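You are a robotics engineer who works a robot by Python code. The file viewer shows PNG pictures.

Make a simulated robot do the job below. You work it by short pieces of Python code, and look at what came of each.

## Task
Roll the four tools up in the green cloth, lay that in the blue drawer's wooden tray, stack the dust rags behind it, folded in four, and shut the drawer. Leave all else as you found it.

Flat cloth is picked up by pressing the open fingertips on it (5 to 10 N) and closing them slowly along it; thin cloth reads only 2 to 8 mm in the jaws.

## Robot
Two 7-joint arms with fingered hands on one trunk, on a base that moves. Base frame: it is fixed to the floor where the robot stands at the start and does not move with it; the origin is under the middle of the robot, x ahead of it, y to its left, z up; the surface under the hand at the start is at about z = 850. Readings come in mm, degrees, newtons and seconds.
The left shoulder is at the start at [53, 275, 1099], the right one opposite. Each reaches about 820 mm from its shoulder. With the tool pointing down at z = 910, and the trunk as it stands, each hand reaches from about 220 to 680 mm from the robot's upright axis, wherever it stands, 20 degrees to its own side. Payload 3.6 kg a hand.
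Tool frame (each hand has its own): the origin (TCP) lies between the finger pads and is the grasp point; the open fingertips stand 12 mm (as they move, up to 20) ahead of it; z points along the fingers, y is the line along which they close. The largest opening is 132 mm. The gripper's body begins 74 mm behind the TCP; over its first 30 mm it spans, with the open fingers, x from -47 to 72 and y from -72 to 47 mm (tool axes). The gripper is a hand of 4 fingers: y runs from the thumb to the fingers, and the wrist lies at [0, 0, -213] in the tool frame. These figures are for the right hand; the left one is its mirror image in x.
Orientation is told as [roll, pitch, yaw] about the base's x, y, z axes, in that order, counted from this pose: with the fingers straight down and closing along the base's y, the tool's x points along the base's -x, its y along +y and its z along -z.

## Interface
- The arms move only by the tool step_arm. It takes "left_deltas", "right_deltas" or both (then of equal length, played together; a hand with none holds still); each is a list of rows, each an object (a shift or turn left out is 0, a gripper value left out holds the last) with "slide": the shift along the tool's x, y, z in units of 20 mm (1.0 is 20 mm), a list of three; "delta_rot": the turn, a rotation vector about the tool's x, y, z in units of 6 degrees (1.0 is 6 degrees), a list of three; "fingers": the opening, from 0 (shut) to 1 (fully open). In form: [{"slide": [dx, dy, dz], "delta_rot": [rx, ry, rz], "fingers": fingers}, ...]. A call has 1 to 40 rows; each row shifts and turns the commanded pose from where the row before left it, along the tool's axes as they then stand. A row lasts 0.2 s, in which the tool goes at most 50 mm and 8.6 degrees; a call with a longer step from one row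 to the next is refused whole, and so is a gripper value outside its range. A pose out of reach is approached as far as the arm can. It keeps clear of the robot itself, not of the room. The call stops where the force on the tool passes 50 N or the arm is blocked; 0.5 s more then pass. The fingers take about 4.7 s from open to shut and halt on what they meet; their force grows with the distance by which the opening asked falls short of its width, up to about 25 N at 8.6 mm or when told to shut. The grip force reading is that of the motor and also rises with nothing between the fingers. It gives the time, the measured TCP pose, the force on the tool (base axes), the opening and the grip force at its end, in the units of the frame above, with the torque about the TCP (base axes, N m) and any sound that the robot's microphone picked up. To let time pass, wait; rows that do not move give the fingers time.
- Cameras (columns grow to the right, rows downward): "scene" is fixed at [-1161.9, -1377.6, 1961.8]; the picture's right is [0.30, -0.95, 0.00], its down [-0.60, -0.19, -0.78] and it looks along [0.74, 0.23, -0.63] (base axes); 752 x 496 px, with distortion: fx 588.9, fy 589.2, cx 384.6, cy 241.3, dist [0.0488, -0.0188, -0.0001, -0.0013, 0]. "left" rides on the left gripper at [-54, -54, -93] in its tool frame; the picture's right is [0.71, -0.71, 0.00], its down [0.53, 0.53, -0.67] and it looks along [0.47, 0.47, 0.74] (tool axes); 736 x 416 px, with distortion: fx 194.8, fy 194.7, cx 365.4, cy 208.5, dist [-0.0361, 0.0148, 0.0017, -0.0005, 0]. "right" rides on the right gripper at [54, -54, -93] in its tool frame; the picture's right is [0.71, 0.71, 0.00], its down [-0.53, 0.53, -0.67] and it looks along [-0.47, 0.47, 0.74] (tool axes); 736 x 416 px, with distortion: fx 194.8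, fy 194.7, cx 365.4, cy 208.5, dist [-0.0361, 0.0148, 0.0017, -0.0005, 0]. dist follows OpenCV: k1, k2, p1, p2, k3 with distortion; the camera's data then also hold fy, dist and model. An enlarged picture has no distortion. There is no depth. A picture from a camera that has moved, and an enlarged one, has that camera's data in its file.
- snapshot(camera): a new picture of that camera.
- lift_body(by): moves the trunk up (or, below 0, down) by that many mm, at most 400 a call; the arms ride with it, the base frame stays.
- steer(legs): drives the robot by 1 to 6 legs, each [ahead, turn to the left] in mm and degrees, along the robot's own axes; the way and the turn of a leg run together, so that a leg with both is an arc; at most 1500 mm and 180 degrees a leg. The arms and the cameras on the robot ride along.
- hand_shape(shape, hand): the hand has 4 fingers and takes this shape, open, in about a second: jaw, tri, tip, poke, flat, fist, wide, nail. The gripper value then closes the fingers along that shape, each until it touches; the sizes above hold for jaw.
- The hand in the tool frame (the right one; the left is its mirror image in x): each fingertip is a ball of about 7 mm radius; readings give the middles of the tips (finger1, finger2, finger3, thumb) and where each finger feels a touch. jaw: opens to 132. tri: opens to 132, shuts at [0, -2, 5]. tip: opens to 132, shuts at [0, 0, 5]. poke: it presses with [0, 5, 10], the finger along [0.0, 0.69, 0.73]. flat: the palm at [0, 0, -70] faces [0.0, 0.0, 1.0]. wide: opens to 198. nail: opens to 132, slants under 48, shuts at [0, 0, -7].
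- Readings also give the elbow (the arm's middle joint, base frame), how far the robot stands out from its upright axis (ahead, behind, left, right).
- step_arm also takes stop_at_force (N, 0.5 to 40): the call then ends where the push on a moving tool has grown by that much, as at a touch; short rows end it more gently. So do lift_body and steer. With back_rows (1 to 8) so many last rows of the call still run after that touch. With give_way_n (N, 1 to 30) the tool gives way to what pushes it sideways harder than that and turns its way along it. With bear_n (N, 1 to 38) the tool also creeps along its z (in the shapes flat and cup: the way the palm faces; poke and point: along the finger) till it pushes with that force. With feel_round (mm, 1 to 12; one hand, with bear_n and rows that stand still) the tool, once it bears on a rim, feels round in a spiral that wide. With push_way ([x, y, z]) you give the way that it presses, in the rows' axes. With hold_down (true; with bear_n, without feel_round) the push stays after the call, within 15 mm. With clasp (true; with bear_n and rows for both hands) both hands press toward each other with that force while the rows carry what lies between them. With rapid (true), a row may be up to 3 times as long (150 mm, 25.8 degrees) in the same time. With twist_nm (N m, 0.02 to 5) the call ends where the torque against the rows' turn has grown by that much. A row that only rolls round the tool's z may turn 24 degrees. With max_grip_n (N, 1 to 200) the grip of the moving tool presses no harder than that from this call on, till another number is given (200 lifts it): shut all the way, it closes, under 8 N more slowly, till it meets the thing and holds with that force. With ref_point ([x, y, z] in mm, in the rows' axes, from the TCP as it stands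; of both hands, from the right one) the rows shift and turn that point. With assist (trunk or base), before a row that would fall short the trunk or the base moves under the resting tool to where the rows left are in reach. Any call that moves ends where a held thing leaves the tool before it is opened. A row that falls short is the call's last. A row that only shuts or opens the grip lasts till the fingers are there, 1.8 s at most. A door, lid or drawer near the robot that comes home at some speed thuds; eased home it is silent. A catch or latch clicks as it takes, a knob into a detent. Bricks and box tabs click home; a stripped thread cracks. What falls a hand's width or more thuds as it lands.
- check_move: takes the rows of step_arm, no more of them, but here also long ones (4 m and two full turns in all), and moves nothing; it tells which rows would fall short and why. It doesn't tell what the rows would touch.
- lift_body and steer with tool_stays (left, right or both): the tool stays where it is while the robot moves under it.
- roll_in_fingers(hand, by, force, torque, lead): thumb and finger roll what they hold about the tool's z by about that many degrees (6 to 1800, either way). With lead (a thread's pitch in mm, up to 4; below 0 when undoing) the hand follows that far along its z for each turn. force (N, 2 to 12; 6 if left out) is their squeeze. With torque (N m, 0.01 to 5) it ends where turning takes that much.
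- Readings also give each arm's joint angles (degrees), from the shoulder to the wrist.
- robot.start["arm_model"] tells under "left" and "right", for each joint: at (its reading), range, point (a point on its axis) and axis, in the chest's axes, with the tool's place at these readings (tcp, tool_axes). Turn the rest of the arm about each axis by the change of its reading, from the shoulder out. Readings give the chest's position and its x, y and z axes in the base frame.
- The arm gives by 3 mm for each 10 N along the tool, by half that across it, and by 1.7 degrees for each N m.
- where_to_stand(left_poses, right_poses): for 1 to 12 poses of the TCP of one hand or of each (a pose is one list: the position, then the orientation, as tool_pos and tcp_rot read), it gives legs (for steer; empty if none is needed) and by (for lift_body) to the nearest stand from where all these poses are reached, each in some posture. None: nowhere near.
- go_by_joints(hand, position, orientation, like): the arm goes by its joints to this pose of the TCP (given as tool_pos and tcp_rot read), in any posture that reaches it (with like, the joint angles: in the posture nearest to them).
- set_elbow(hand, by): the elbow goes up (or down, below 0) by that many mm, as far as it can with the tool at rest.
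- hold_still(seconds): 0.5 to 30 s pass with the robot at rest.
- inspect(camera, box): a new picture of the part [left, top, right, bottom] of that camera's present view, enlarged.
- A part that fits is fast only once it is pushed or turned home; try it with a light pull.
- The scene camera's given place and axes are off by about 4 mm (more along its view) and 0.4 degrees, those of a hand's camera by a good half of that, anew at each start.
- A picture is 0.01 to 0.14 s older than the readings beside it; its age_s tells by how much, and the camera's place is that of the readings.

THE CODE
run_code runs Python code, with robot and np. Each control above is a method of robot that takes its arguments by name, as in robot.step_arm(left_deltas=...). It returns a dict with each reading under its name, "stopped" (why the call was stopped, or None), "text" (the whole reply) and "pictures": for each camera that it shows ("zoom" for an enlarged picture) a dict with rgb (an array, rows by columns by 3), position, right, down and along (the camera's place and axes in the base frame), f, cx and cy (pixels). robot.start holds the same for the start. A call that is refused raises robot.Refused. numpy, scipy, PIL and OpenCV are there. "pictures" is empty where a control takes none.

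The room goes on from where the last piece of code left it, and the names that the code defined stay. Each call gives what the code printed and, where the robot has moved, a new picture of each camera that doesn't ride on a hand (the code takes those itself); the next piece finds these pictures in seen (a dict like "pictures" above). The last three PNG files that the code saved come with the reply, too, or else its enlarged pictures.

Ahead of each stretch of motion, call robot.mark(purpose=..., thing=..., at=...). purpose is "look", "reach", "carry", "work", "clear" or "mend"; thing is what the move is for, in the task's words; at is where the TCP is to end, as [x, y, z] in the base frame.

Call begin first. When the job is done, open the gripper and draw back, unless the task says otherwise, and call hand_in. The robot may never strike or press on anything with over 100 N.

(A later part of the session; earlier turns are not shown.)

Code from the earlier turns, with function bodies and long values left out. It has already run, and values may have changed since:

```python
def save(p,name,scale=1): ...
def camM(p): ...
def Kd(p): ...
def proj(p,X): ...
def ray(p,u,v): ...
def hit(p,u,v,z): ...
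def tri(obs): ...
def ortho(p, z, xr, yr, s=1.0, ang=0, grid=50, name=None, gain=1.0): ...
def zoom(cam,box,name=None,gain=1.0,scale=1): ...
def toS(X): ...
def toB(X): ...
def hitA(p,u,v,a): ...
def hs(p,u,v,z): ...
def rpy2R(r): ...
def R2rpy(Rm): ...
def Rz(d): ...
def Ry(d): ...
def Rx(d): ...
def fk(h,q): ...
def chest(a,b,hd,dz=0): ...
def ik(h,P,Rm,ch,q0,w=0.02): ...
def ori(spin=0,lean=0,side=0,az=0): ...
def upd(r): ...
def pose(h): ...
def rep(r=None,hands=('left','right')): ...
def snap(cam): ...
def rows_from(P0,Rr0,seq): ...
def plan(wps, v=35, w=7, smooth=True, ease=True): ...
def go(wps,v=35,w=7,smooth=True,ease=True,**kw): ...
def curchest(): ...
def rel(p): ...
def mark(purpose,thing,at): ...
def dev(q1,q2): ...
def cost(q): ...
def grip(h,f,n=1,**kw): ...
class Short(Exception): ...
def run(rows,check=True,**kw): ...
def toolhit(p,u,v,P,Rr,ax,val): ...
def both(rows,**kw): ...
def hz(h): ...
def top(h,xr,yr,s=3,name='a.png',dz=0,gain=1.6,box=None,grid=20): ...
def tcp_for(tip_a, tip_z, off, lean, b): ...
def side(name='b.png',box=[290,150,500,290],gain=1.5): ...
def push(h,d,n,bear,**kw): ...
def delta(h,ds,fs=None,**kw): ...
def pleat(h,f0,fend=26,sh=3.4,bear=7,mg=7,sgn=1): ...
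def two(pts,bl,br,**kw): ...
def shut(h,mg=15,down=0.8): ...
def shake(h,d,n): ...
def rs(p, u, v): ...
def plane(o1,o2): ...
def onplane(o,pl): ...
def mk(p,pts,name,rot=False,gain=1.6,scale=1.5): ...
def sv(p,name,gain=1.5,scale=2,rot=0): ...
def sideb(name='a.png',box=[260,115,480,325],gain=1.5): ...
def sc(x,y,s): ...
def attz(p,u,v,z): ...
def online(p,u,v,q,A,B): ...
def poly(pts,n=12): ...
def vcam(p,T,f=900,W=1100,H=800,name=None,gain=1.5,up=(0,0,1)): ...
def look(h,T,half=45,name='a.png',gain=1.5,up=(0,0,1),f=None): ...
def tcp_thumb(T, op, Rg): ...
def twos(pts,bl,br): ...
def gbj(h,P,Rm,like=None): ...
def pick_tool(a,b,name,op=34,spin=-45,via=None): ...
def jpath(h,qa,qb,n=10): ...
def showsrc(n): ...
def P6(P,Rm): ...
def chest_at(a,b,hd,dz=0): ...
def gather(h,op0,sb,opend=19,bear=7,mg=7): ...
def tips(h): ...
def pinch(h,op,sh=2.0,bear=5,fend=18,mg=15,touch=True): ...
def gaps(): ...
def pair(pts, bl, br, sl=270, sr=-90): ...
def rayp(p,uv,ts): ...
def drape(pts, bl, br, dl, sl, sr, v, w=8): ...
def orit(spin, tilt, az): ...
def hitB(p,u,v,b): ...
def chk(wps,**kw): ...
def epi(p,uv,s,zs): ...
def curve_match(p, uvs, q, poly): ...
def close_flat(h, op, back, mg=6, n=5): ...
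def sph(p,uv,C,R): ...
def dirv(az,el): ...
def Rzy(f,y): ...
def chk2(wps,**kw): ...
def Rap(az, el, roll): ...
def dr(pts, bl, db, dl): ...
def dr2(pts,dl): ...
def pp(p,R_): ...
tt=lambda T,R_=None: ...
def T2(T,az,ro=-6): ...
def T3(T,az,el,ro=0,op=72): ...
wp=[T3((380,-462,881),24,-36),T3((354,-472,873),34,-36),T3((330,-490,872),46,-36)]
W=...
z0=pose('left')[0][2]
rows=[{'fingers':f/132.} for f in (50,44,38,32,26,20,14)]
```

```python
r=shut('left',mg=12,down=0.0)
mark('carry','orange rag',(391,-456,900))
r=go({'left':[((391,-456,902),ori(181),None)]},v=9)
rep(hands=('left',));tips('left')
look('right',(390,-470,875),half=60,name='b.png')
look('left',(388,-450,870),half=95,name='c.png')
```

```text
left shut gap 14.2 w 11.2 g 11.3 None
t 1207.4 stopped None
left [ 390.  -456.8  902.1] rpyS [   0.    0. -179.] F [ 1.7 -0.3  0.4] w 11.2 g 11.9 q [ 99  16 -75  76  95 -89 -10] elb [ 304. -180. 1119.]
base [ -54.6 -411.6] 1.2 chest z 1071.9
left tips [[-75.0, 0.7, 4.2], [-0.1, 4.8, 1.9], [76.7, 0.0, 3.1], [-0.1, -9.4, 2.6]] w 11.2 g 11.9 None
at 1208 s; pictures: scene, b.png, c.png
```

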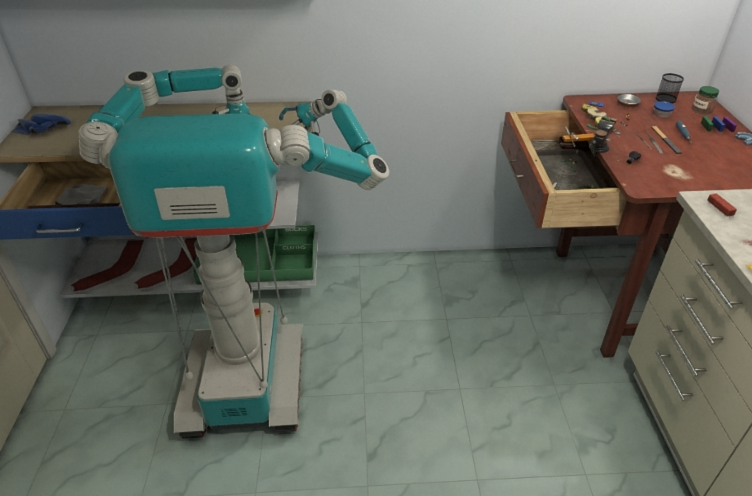

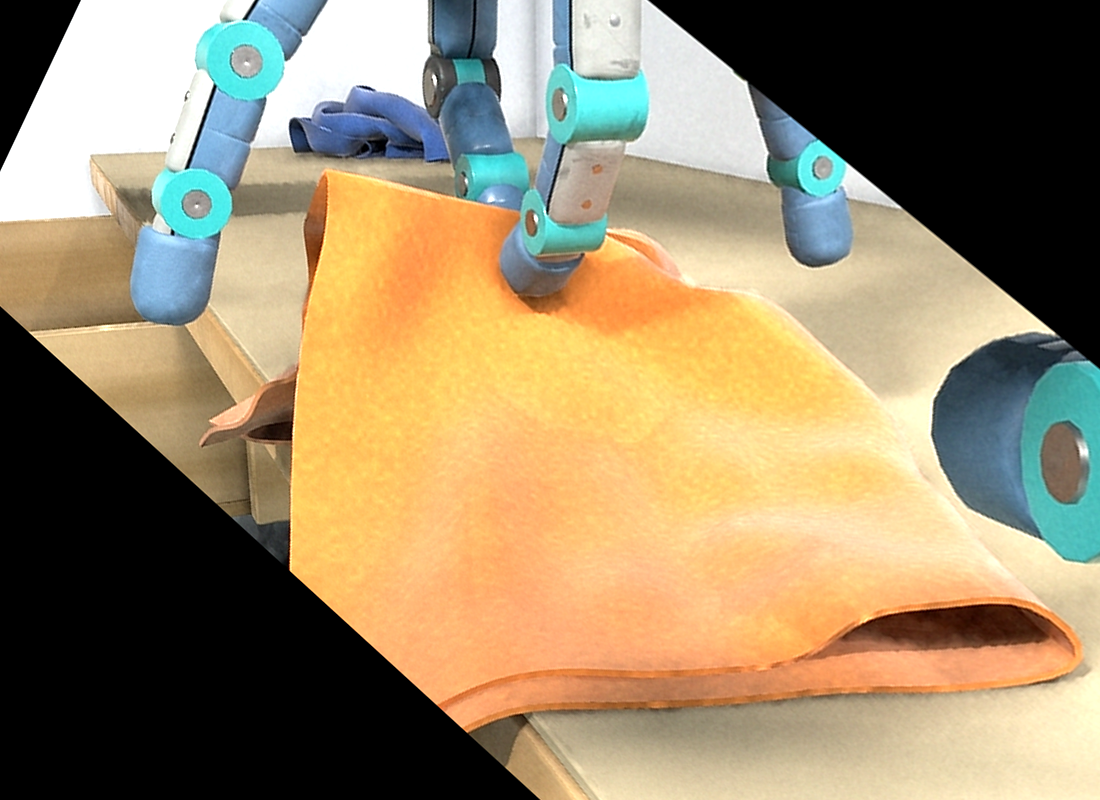

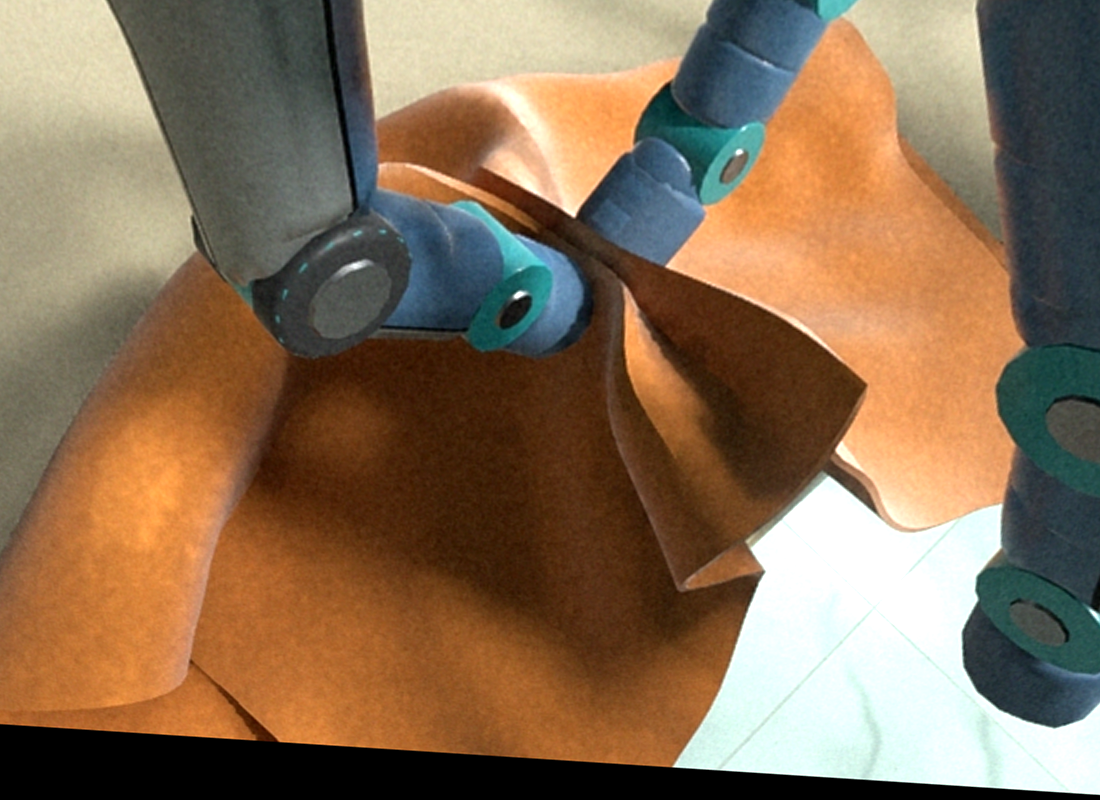

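```python
top('left',(310,470),(-600,-300),s=4,name='a.png',dz=4)
top('right',(310,470),(-600,-400),s=4,name='b.png',dz=3)
look('right',(345,-465,870),half=35,name='c.png',gain=2.0)
```

```text
at 1208 s; pictures: a.png, b.png, c.png
```

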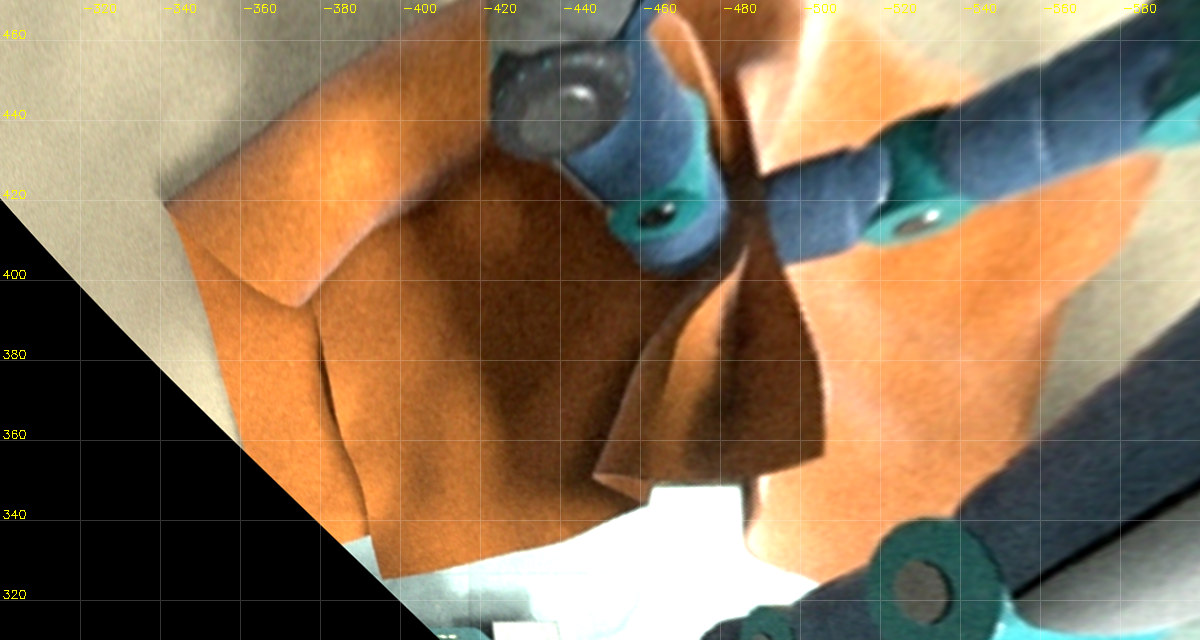

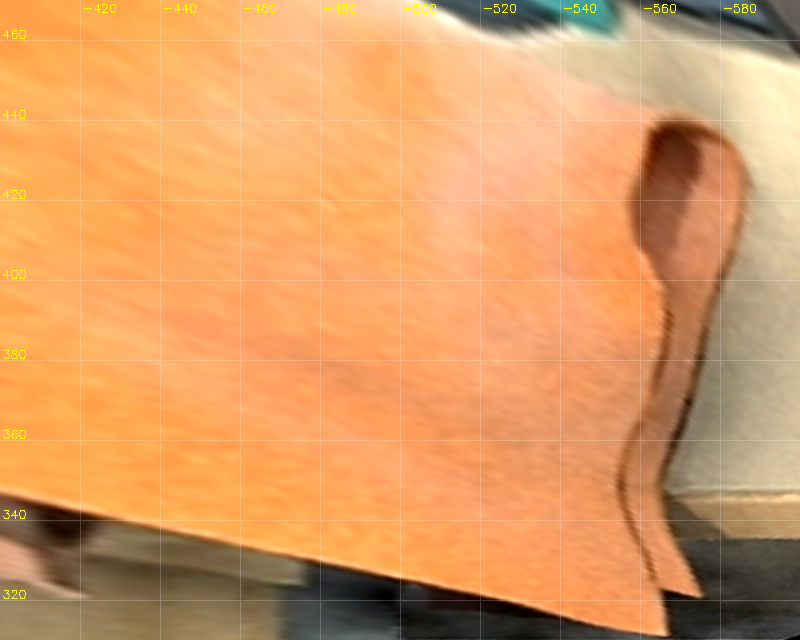

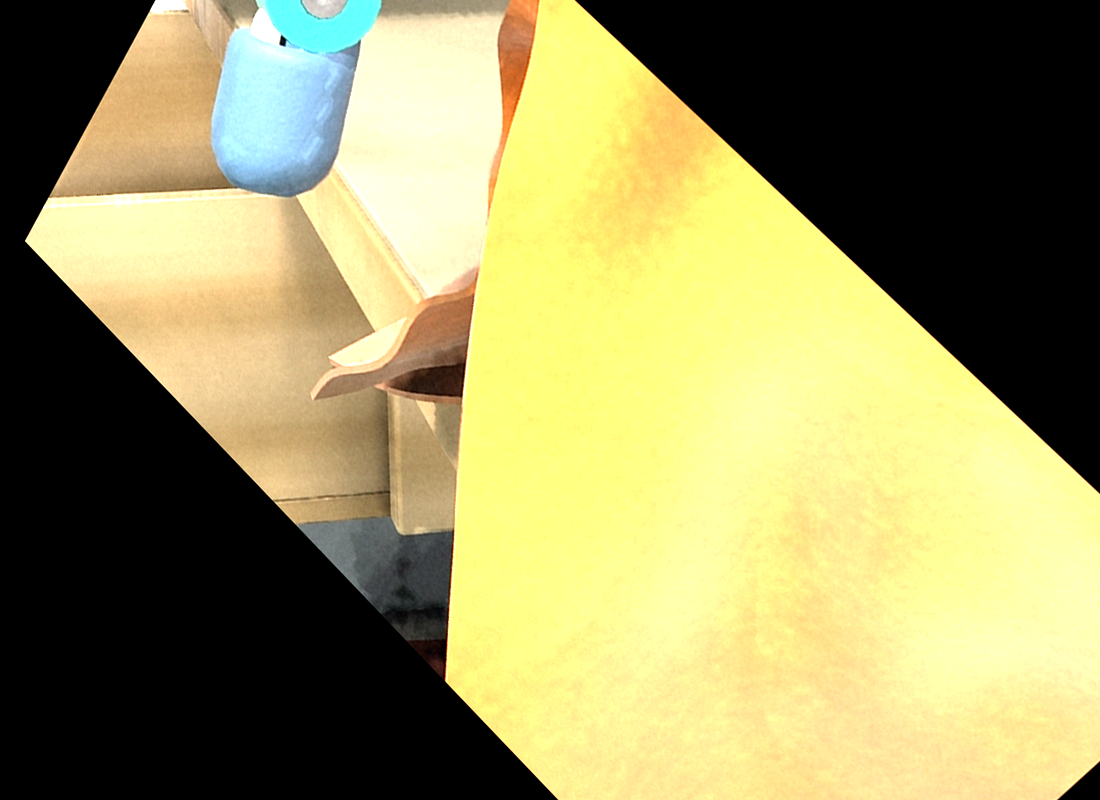

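```python
for P_,az,el in [((310,-535,905),55,-36),((320,-540,905),55,-36),((315,-535,905),60,-40),((320,-535,905),55,-45)]:
    R_=Rap(az,el,0);cam=np.array(P_)+toS(R_@np.array([54,-54,-93]))
    print(P_,az,el,cam.round(),chk2({'right':[(P_,R_,None)]},v=30,w=6))
```

```text
(310, -535, 905) 55 -36 [ 204. -592.  916.] (6, 'right hand would fall short: row 5, 6 (row 5: joint 4 at its end (1 is at the shoulder); short by 11.0 mm and 2.0 degrees; another posture of the arm reaches the last pose; with assist the robot looks for a place from which the rows are in reach)')
(320, -540, 905) 55 -36 [ 214. -597.  916.] (5, 'right hand would fall short: row 5 (row 5: joint 4 at its end (1 is at the shoulder); short by 14.0 mm and 2.0 degrees; another posture of the arm reaches the last pose; with assist the robot looks for a place from which the rows are in reach)')
(315, -535, 905) 60 -40 [ 215. -600.  923.] (6, 'every row is in reach')
(320, -535, 905) 55 -45 [ 216. -589.  933.] (5, 'every row is in reach')
at 1208 s; pictures: scene
```

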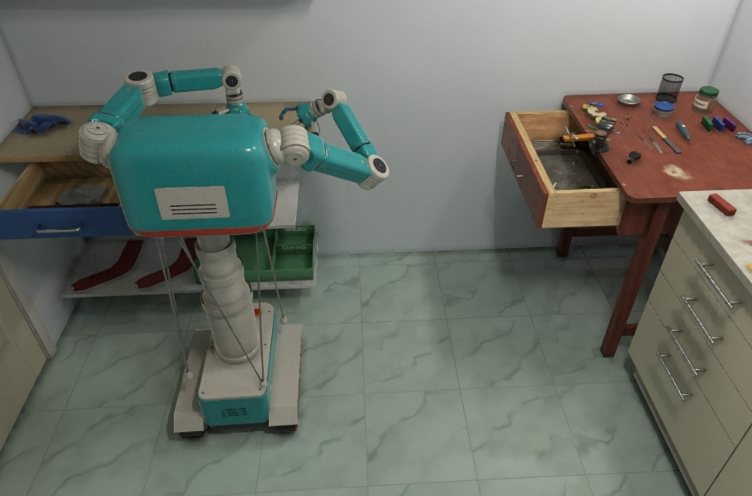

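```python
mark('look','orange rag',(318,-532,905))
r=go({'right':[((318,-532,905),Rap(55,-45,0),None)]},v=28,w=6)
rep(hands=('right',))
look('right',(360,-460,870),half=45,name='a.png',gain=1.8)
```

```text
t 1209.7 stopped None
right [ 319.2 -532.   904.9] rpyS [ 44.8   0.3 -35. ] F [-0.6  0.7  2.2] w 43.9 g 0.1 q [  25    9   -5  144   45 -115   -4] elb [ 132. -726.  796.]
base [ -54.6 -411.6] 1.2 chest z 1073.2
at 1210 s; pictures: scene, a.png
```

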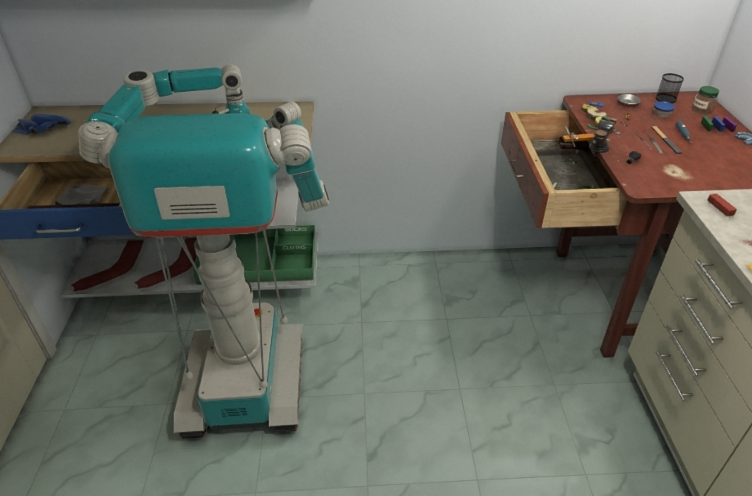

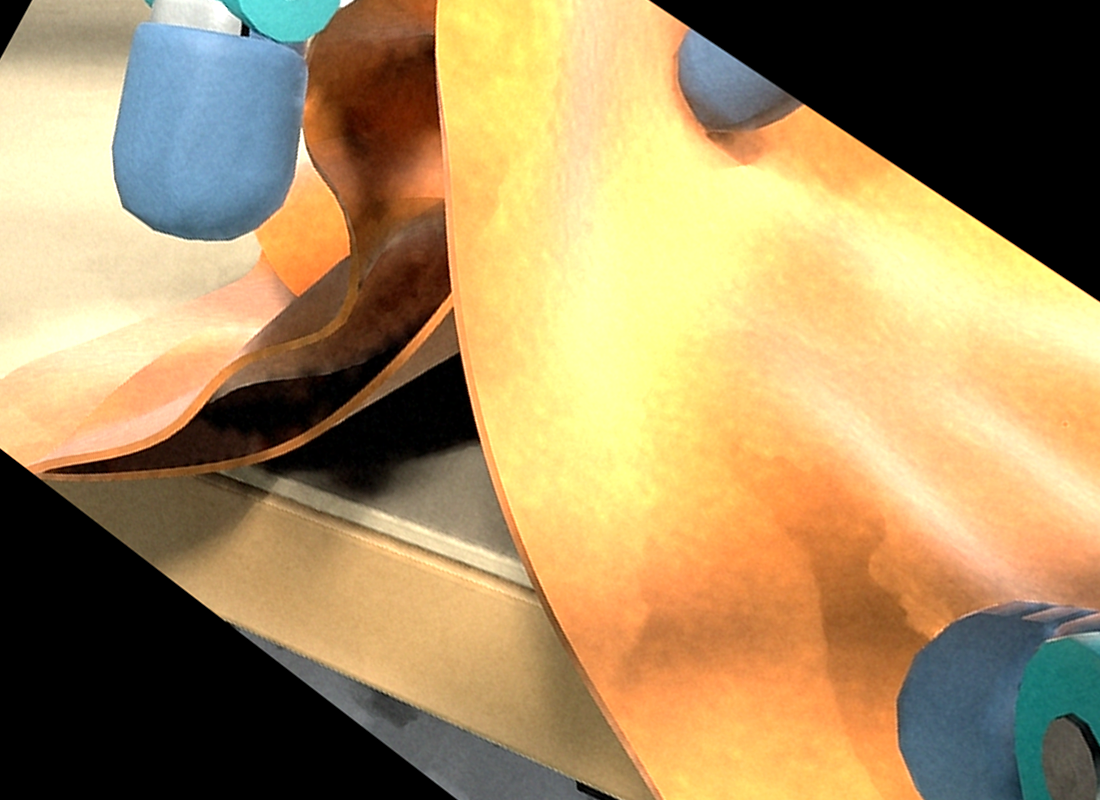

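```python
mark('carry','orange rag',(391,-456,927))
r=go({'left':[((391,-456,927),ori(181),None)]},v=9)
rep(hands=('left',));tips('left')
look('right',(360,-460,870),half=45,name='a.png',gain=1.8)
look('right',(370,-460,885),half=90,name='b.png',gain=1.5)
top('left',(310,470),(-600,-300),s=4,name='c.png',dz=4)
```

```text
t 1211.0 stopped None
left [ 391.6 -455.6  926.9] rpyS [   0.    0. -179.] F [ 1.7 -0.2  0.4] w 11.2 g 11.8 q [101  16 -73  75  97 -91 -11] elb [ 302. -180. 1132.]
base [ -54.6 -411.6] 1.2 chest z 1073.1
left tips [[-75.0, 0.7, 4.2], [-0.1, 4.8, 1.9], [76.7, 0.0, 3.1], [-0.1, -9.4, 2.6]] w 11.2 g 11.8 None
at 1211 s; pictures: scene, a.png, b.png, c.png
```

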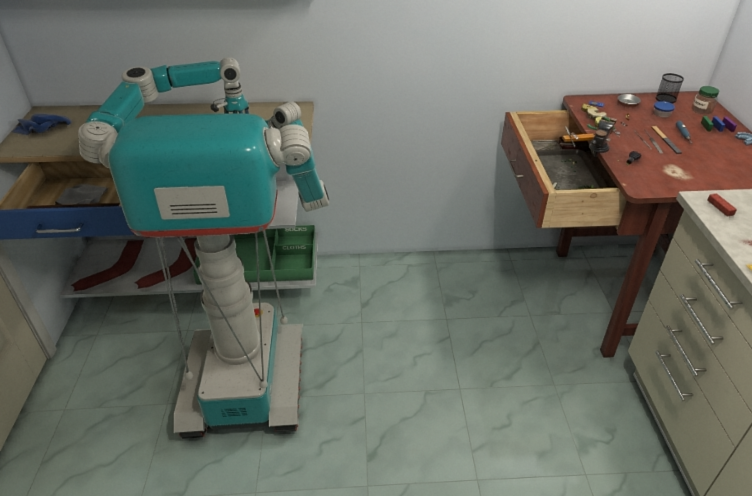

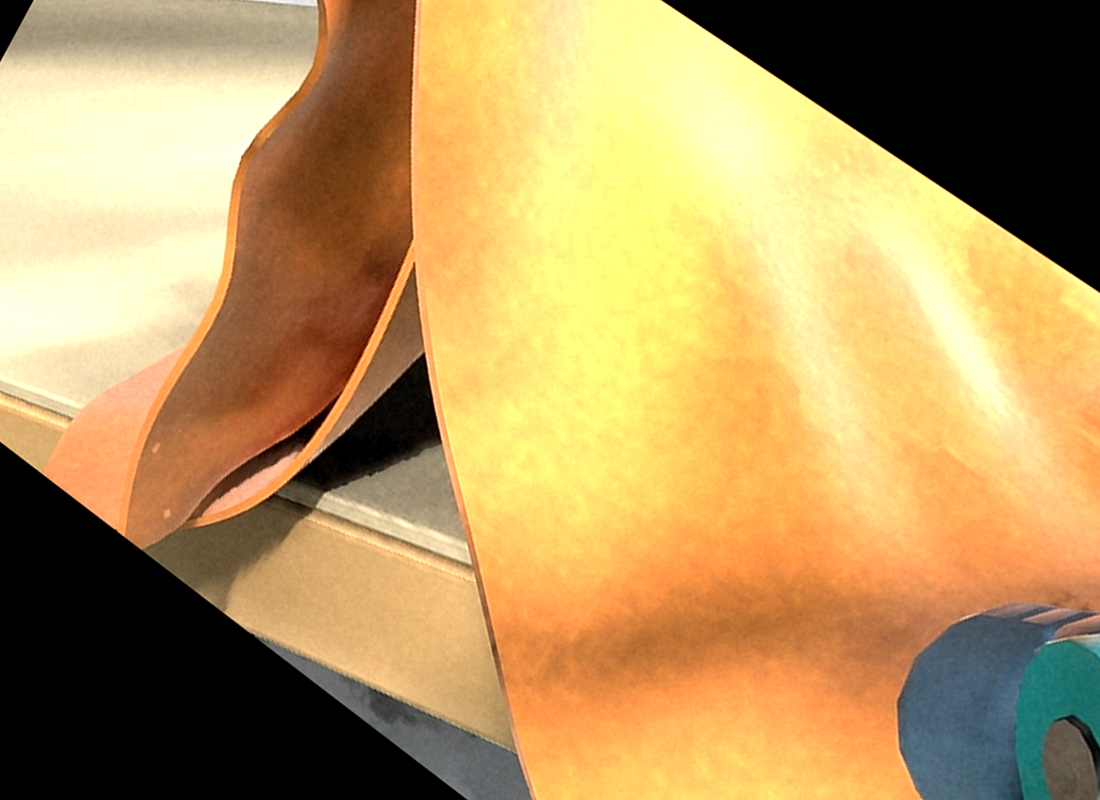

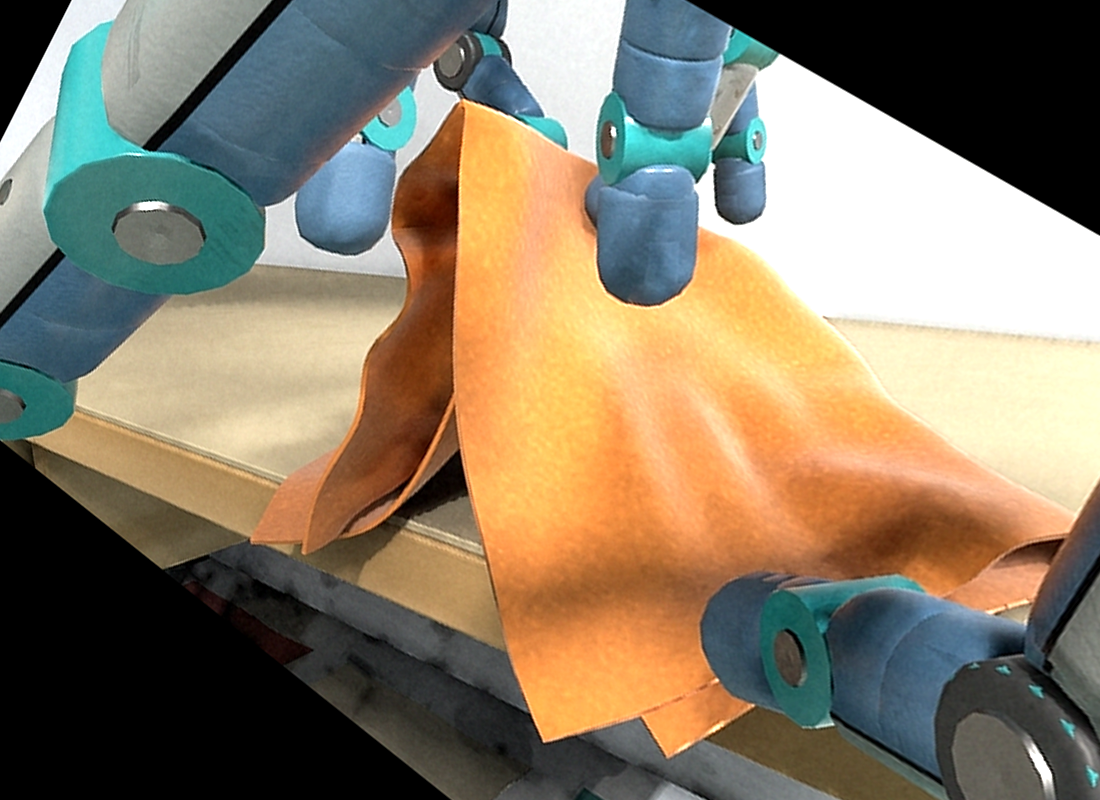

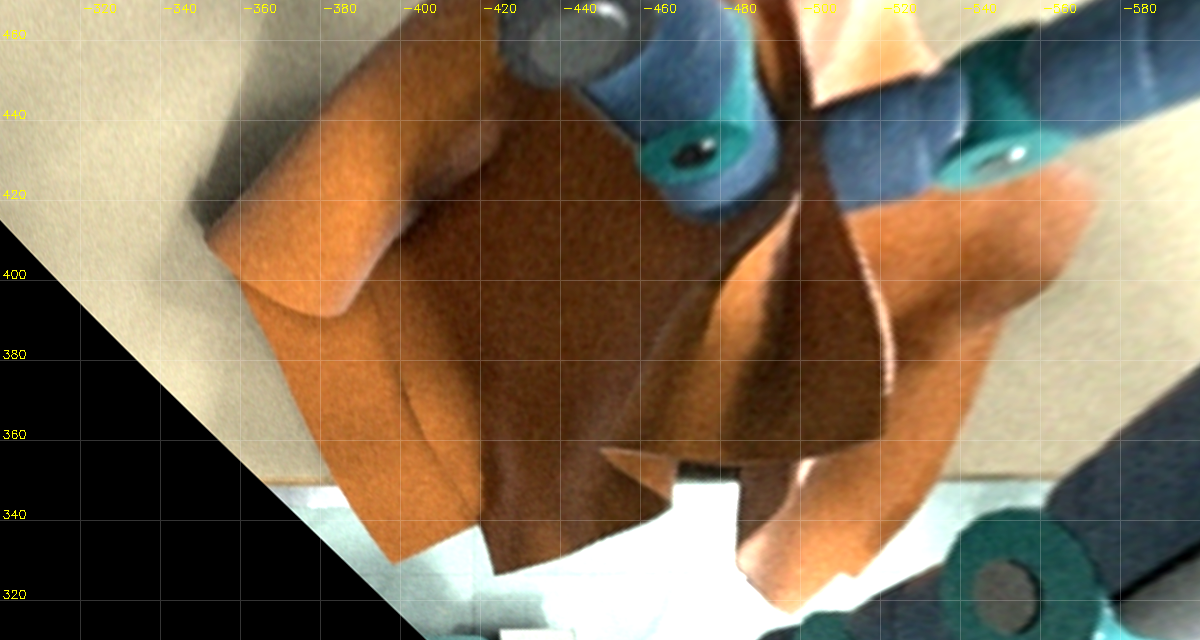

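```python
mark('carry','orange rag',(405,-456,975))
r=go({'left':[((405,-456,975),ori(181),None)]},v=12)
rep(hands=('left',));tips('left')
look('right',(385,-460,915),half=110,name='b.png',gain=1.5)
look('left',(400,-456,900),half=110,name='c.png',gain=1.8)
```

```text
t 1212.7 stopped None
left [ 404.8 -456.1  975.2] rpyS [   0.     0.  -178.9] F [ 1.8 -0.3  0.5] w 11.2 g 12.1 q [106  16 -71  69 100 -95 -15] elb [ 296. -190. 1159.]
base [ -54.6 -411.6] 1.2 chest z 1072.0
left tips [[-75.0, 0.7, 4.2], [-0.1, 4.8, 1.9], [76.7, 0.0, 3.1], [-0.1, -9.4, 2.6]] w 11.2 g 12.1 None
at 1213 s; pictures: scene, b.png, c.png
```

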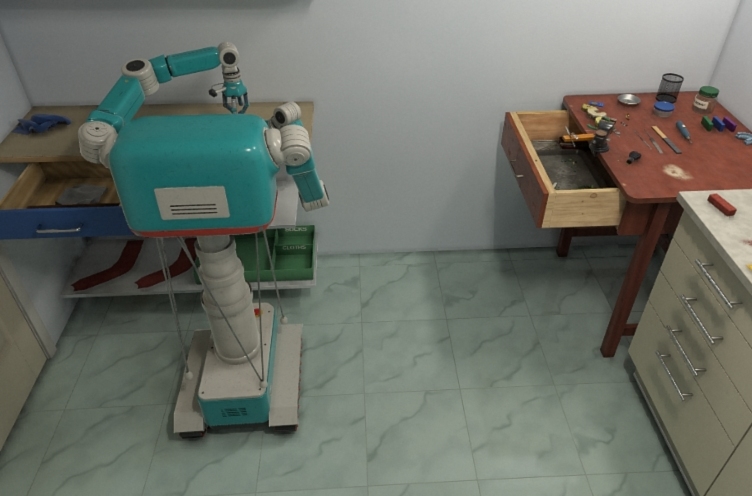

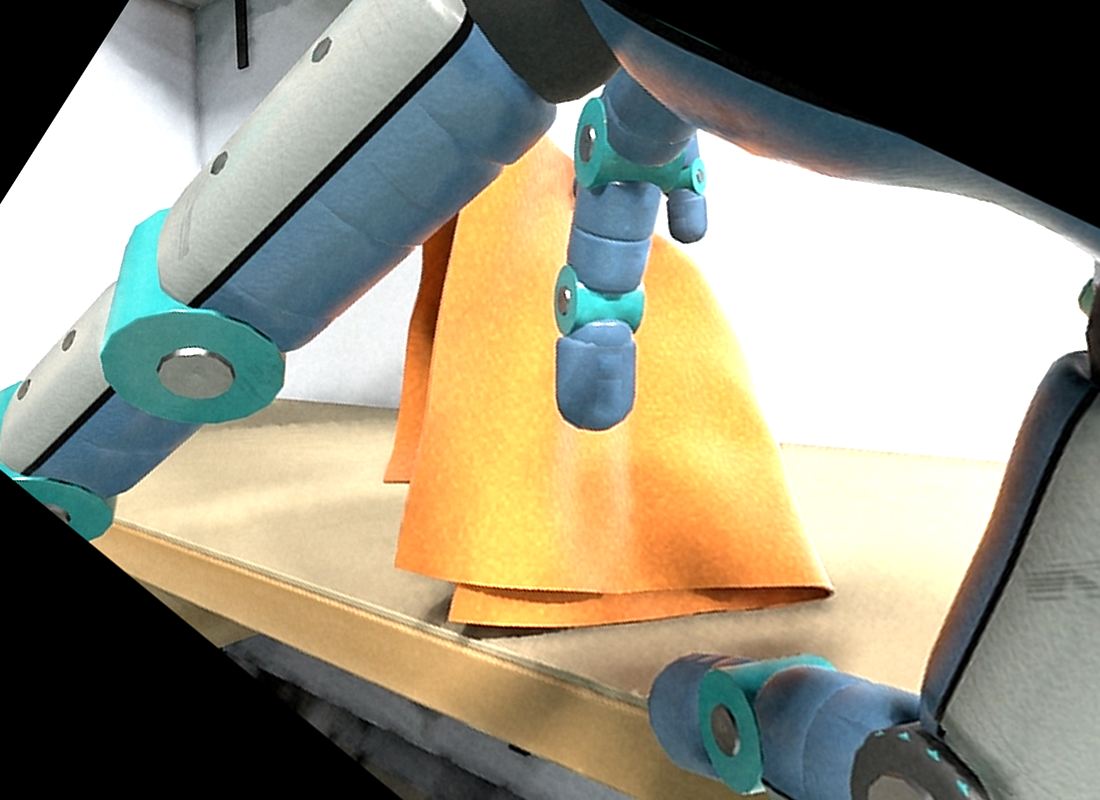

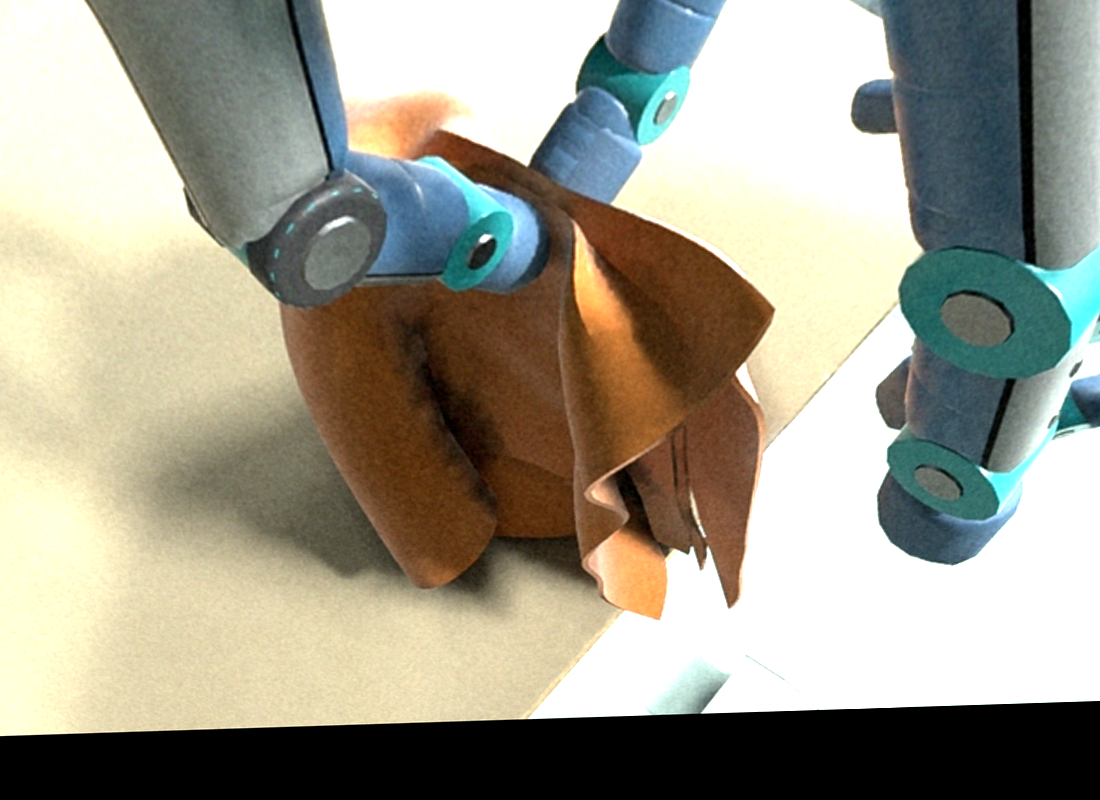

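```python
pR=look('right',(385,-460,915),half=110,name='b.png',gain=1.5)
pL=look('left',(400,-456,900),half=110,name='c.png',gain=1.8)
for n,(a,b) in {'Lout':((385,482),(600,595)),'Rout':((397,567),(735,607)),'Rin':((450,622),(703,568))}.items():
    X,e=tri([(pR,*a),(pL,*b)]);print(n,toS(X).round(),np.round(e,1))
print('Lin',hs(pL,660,618,851),'Rfar',hs(pR,832,592,860))
look('left',(365,-456,880),half=40,name='a.png',gain=2.0)
# drawer from the scene camera
z=zoom('scene',[0,140,170,250],name='d.png',gain=1.4)
```

```text
Lout [ 354. -428.  892.] [4.2 4.2]
Rout [ 331. -454.  877.] [0.6 0.6]
Rin [ 342. -461.  861.] [0.7 0.7]
Lin [ 342.4 -443.7  851. ] Rfar [ 425.5 -531.9  860. ]
at 1213 s; pictures: c.png, a.png, d.png
```

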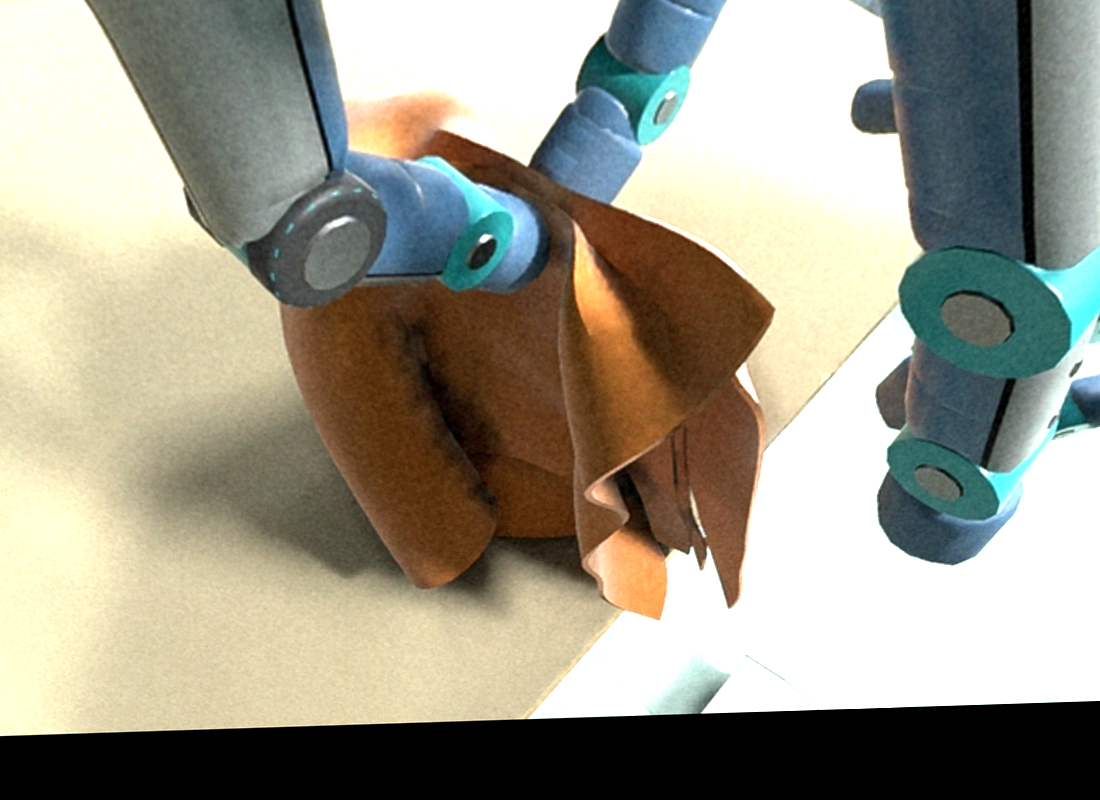

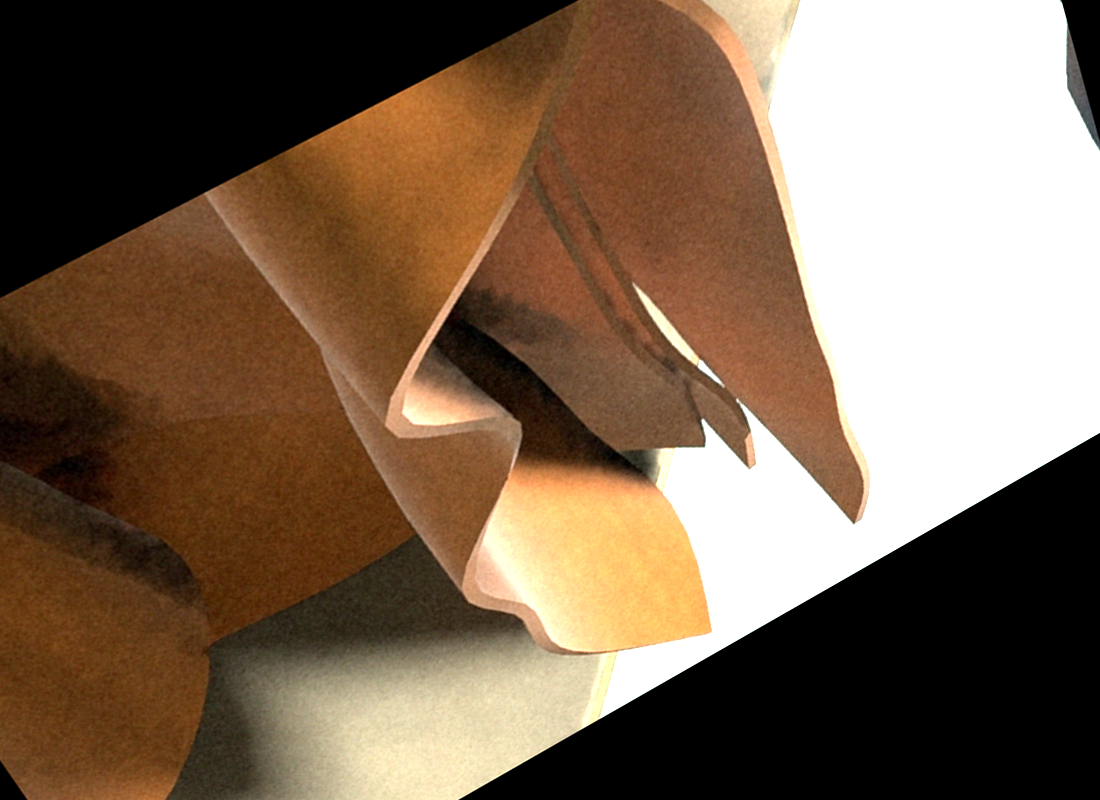

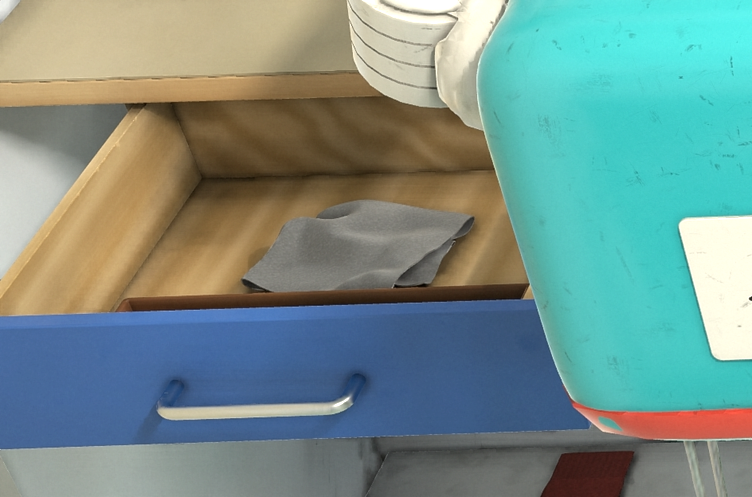

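```python
def O(t,az=90,sp=180): return orit(sp,t,az)
car=[((410,-420,1000),ori(181),None),((400,-200,1005),O(4),None),((310,0,990),O(14),None),((254,150,930),O(22),None),((250,178,895),O(24),None)]
lay=[((250,178,862),O(26),None),((250,150,846),O(28),None),((250,116,826),O(31),None),((253,98,808),O(34),None),((263,78,790),O(37),None),((268,68,778),O(39),None)]
print(chk2({'left':car},v=40,w=6))
print(chk2({'left':car+lay},v=45,w=7))
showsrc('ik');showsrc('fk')
```

```text
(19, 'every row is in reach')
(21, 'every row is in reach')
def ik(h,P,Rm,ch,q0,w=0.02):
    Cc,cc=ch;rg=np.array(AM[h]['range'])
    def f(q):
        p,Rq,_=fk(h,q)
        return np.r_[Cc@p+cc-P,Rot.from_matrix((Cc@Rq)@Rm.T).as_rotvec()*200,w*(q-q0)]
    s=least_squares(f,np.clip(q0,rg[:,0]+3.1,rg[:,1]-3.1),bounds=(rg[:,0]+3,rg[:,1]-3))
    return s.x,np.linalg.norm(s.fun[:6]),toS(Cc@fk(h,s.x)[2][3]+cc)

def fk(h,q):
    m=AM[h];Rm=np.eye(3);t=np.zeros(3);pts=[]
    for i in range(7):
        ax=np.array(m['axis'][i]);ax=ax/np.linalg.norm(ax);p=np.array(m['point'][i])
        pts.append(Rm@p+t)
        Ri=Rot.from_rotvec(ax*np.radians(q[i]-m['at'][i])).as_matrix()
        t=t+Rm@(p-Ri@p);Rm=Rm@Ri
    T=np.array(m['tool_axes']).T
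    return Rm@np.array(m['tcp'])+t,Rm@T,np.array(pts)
at 1213 s; pictures: scene
```

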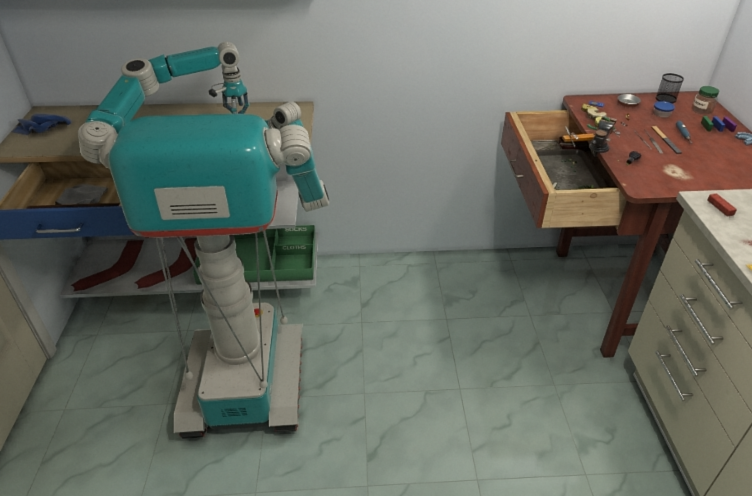

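```python
mark('carry','orange rag',(268,68,778))
r=go({'left':car},v=[25,38,38,30,18],w=5)
rep(hands=('left',));tips('left')
look('left',(250,170,770),half=120,name='a.png',gain=1.8)
z=zoom('scene',[0,110,190,250],name='b.png',gain=1.4)
```

```text
t 1217.8 stopped None
left [249.3 178.6 895.6] rpyS [-24.1   0.1 180. ] F [ 1.8 -0.   0.3] w 11.2 g 12.0 q [ 67 115 -78 123  79 -80 -62] elb [ -15.  165. 1186.]
base [ -54.6 -411.6] 1.2 chest z 1072.8
left tips [[-75.0, 0.7, 4.2], [-0.1, 4.8, 1.9], [76.7, 0.0, 3.1], [-0.1, -9.4, 2.6]] w 11.2 g 12.0 None
at 1220 s; pictures: scene, a.png, b.png
```

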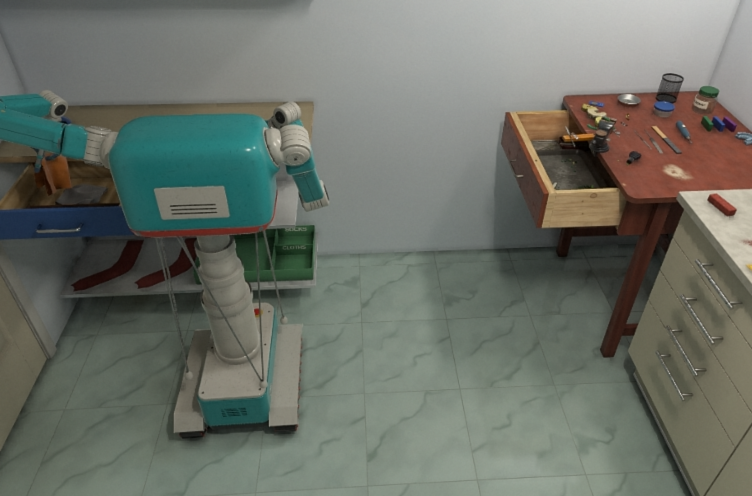

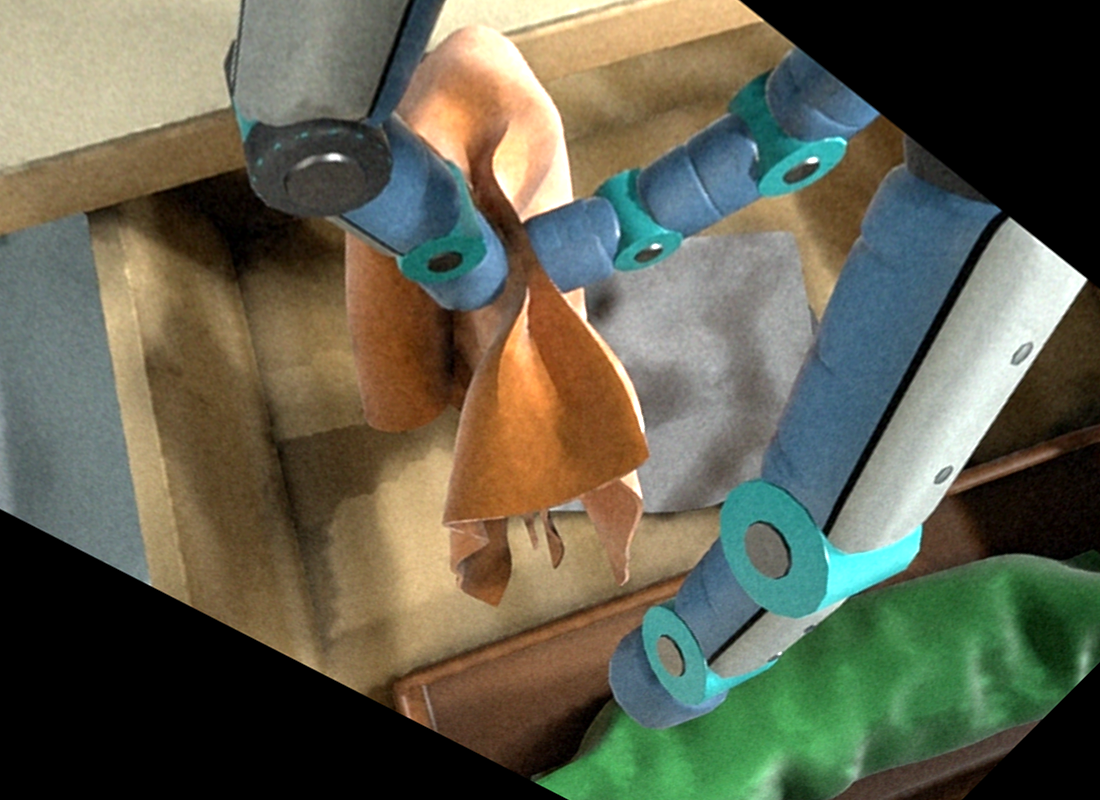

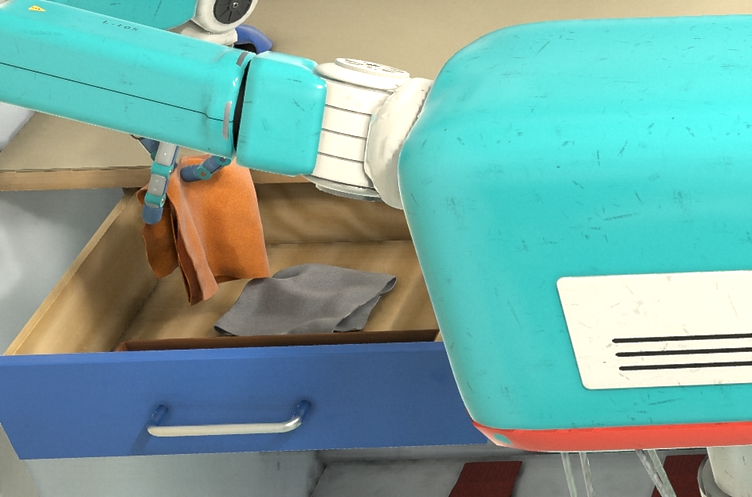

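```python
pL=look('left',(250,170,770),half=120,name='a.png',gain=1.8)
pS=zoom('scene',[0,110,190,250],name='b.png',gain=1.4)
for n,(a,b) in {'Rout':((205,299),(625,583)),'Rin':((192,304),(555,567)),'Lout':((160,278),(498,604))}.items():
    X,e=tri([(pS,*a),(pL,*b)]);print(n,toS(X).round(),np.round(e,1))
for uv in [(795,232),(815,315),(720,503),(560,510),(690,238)]: print(uv,hs(pL,*uv,732).round())
for uv in [(215,326),(250,282),(305,264),(396,275),(362,330),(270,338)]: print('s',uv,hs(pS,*uv,732).round())
print('rim',hs(pL,400,680,748).round(),hs(pL,950,485,748).round())
print('far corner', hitA(pS,270,277,300))
```

```text
Rout [181. 168. 792.] [0.2 0.2]
Rin [192. 188. 780.] [1. 1.]
Lout [188. 206. 814.] [0.4 0.4]
(795, 232) [299.  35. 732.]
(815, 315) [259.  43. 732.]
(720, 503) [195. 114. 732.]
(560, 510) [213. 178. 732.]
(690, 238) [312.  82. 732.]
s (215, 326) [223. 194. 732.]
s (250, 282) [301. 188. 732.]
s (305, 264) [332. 142. 732.]
s (396, 275) [306.  41. 732.]
s (362, 330) [208.  44. 732.]
s (270, 338) [199. 132. 732.]
rim [172. 253. 748.] [174.  30. 748.]
far corner [300.  165.1 738.1]
at 1225 s; pictures: a.png, b.png
```

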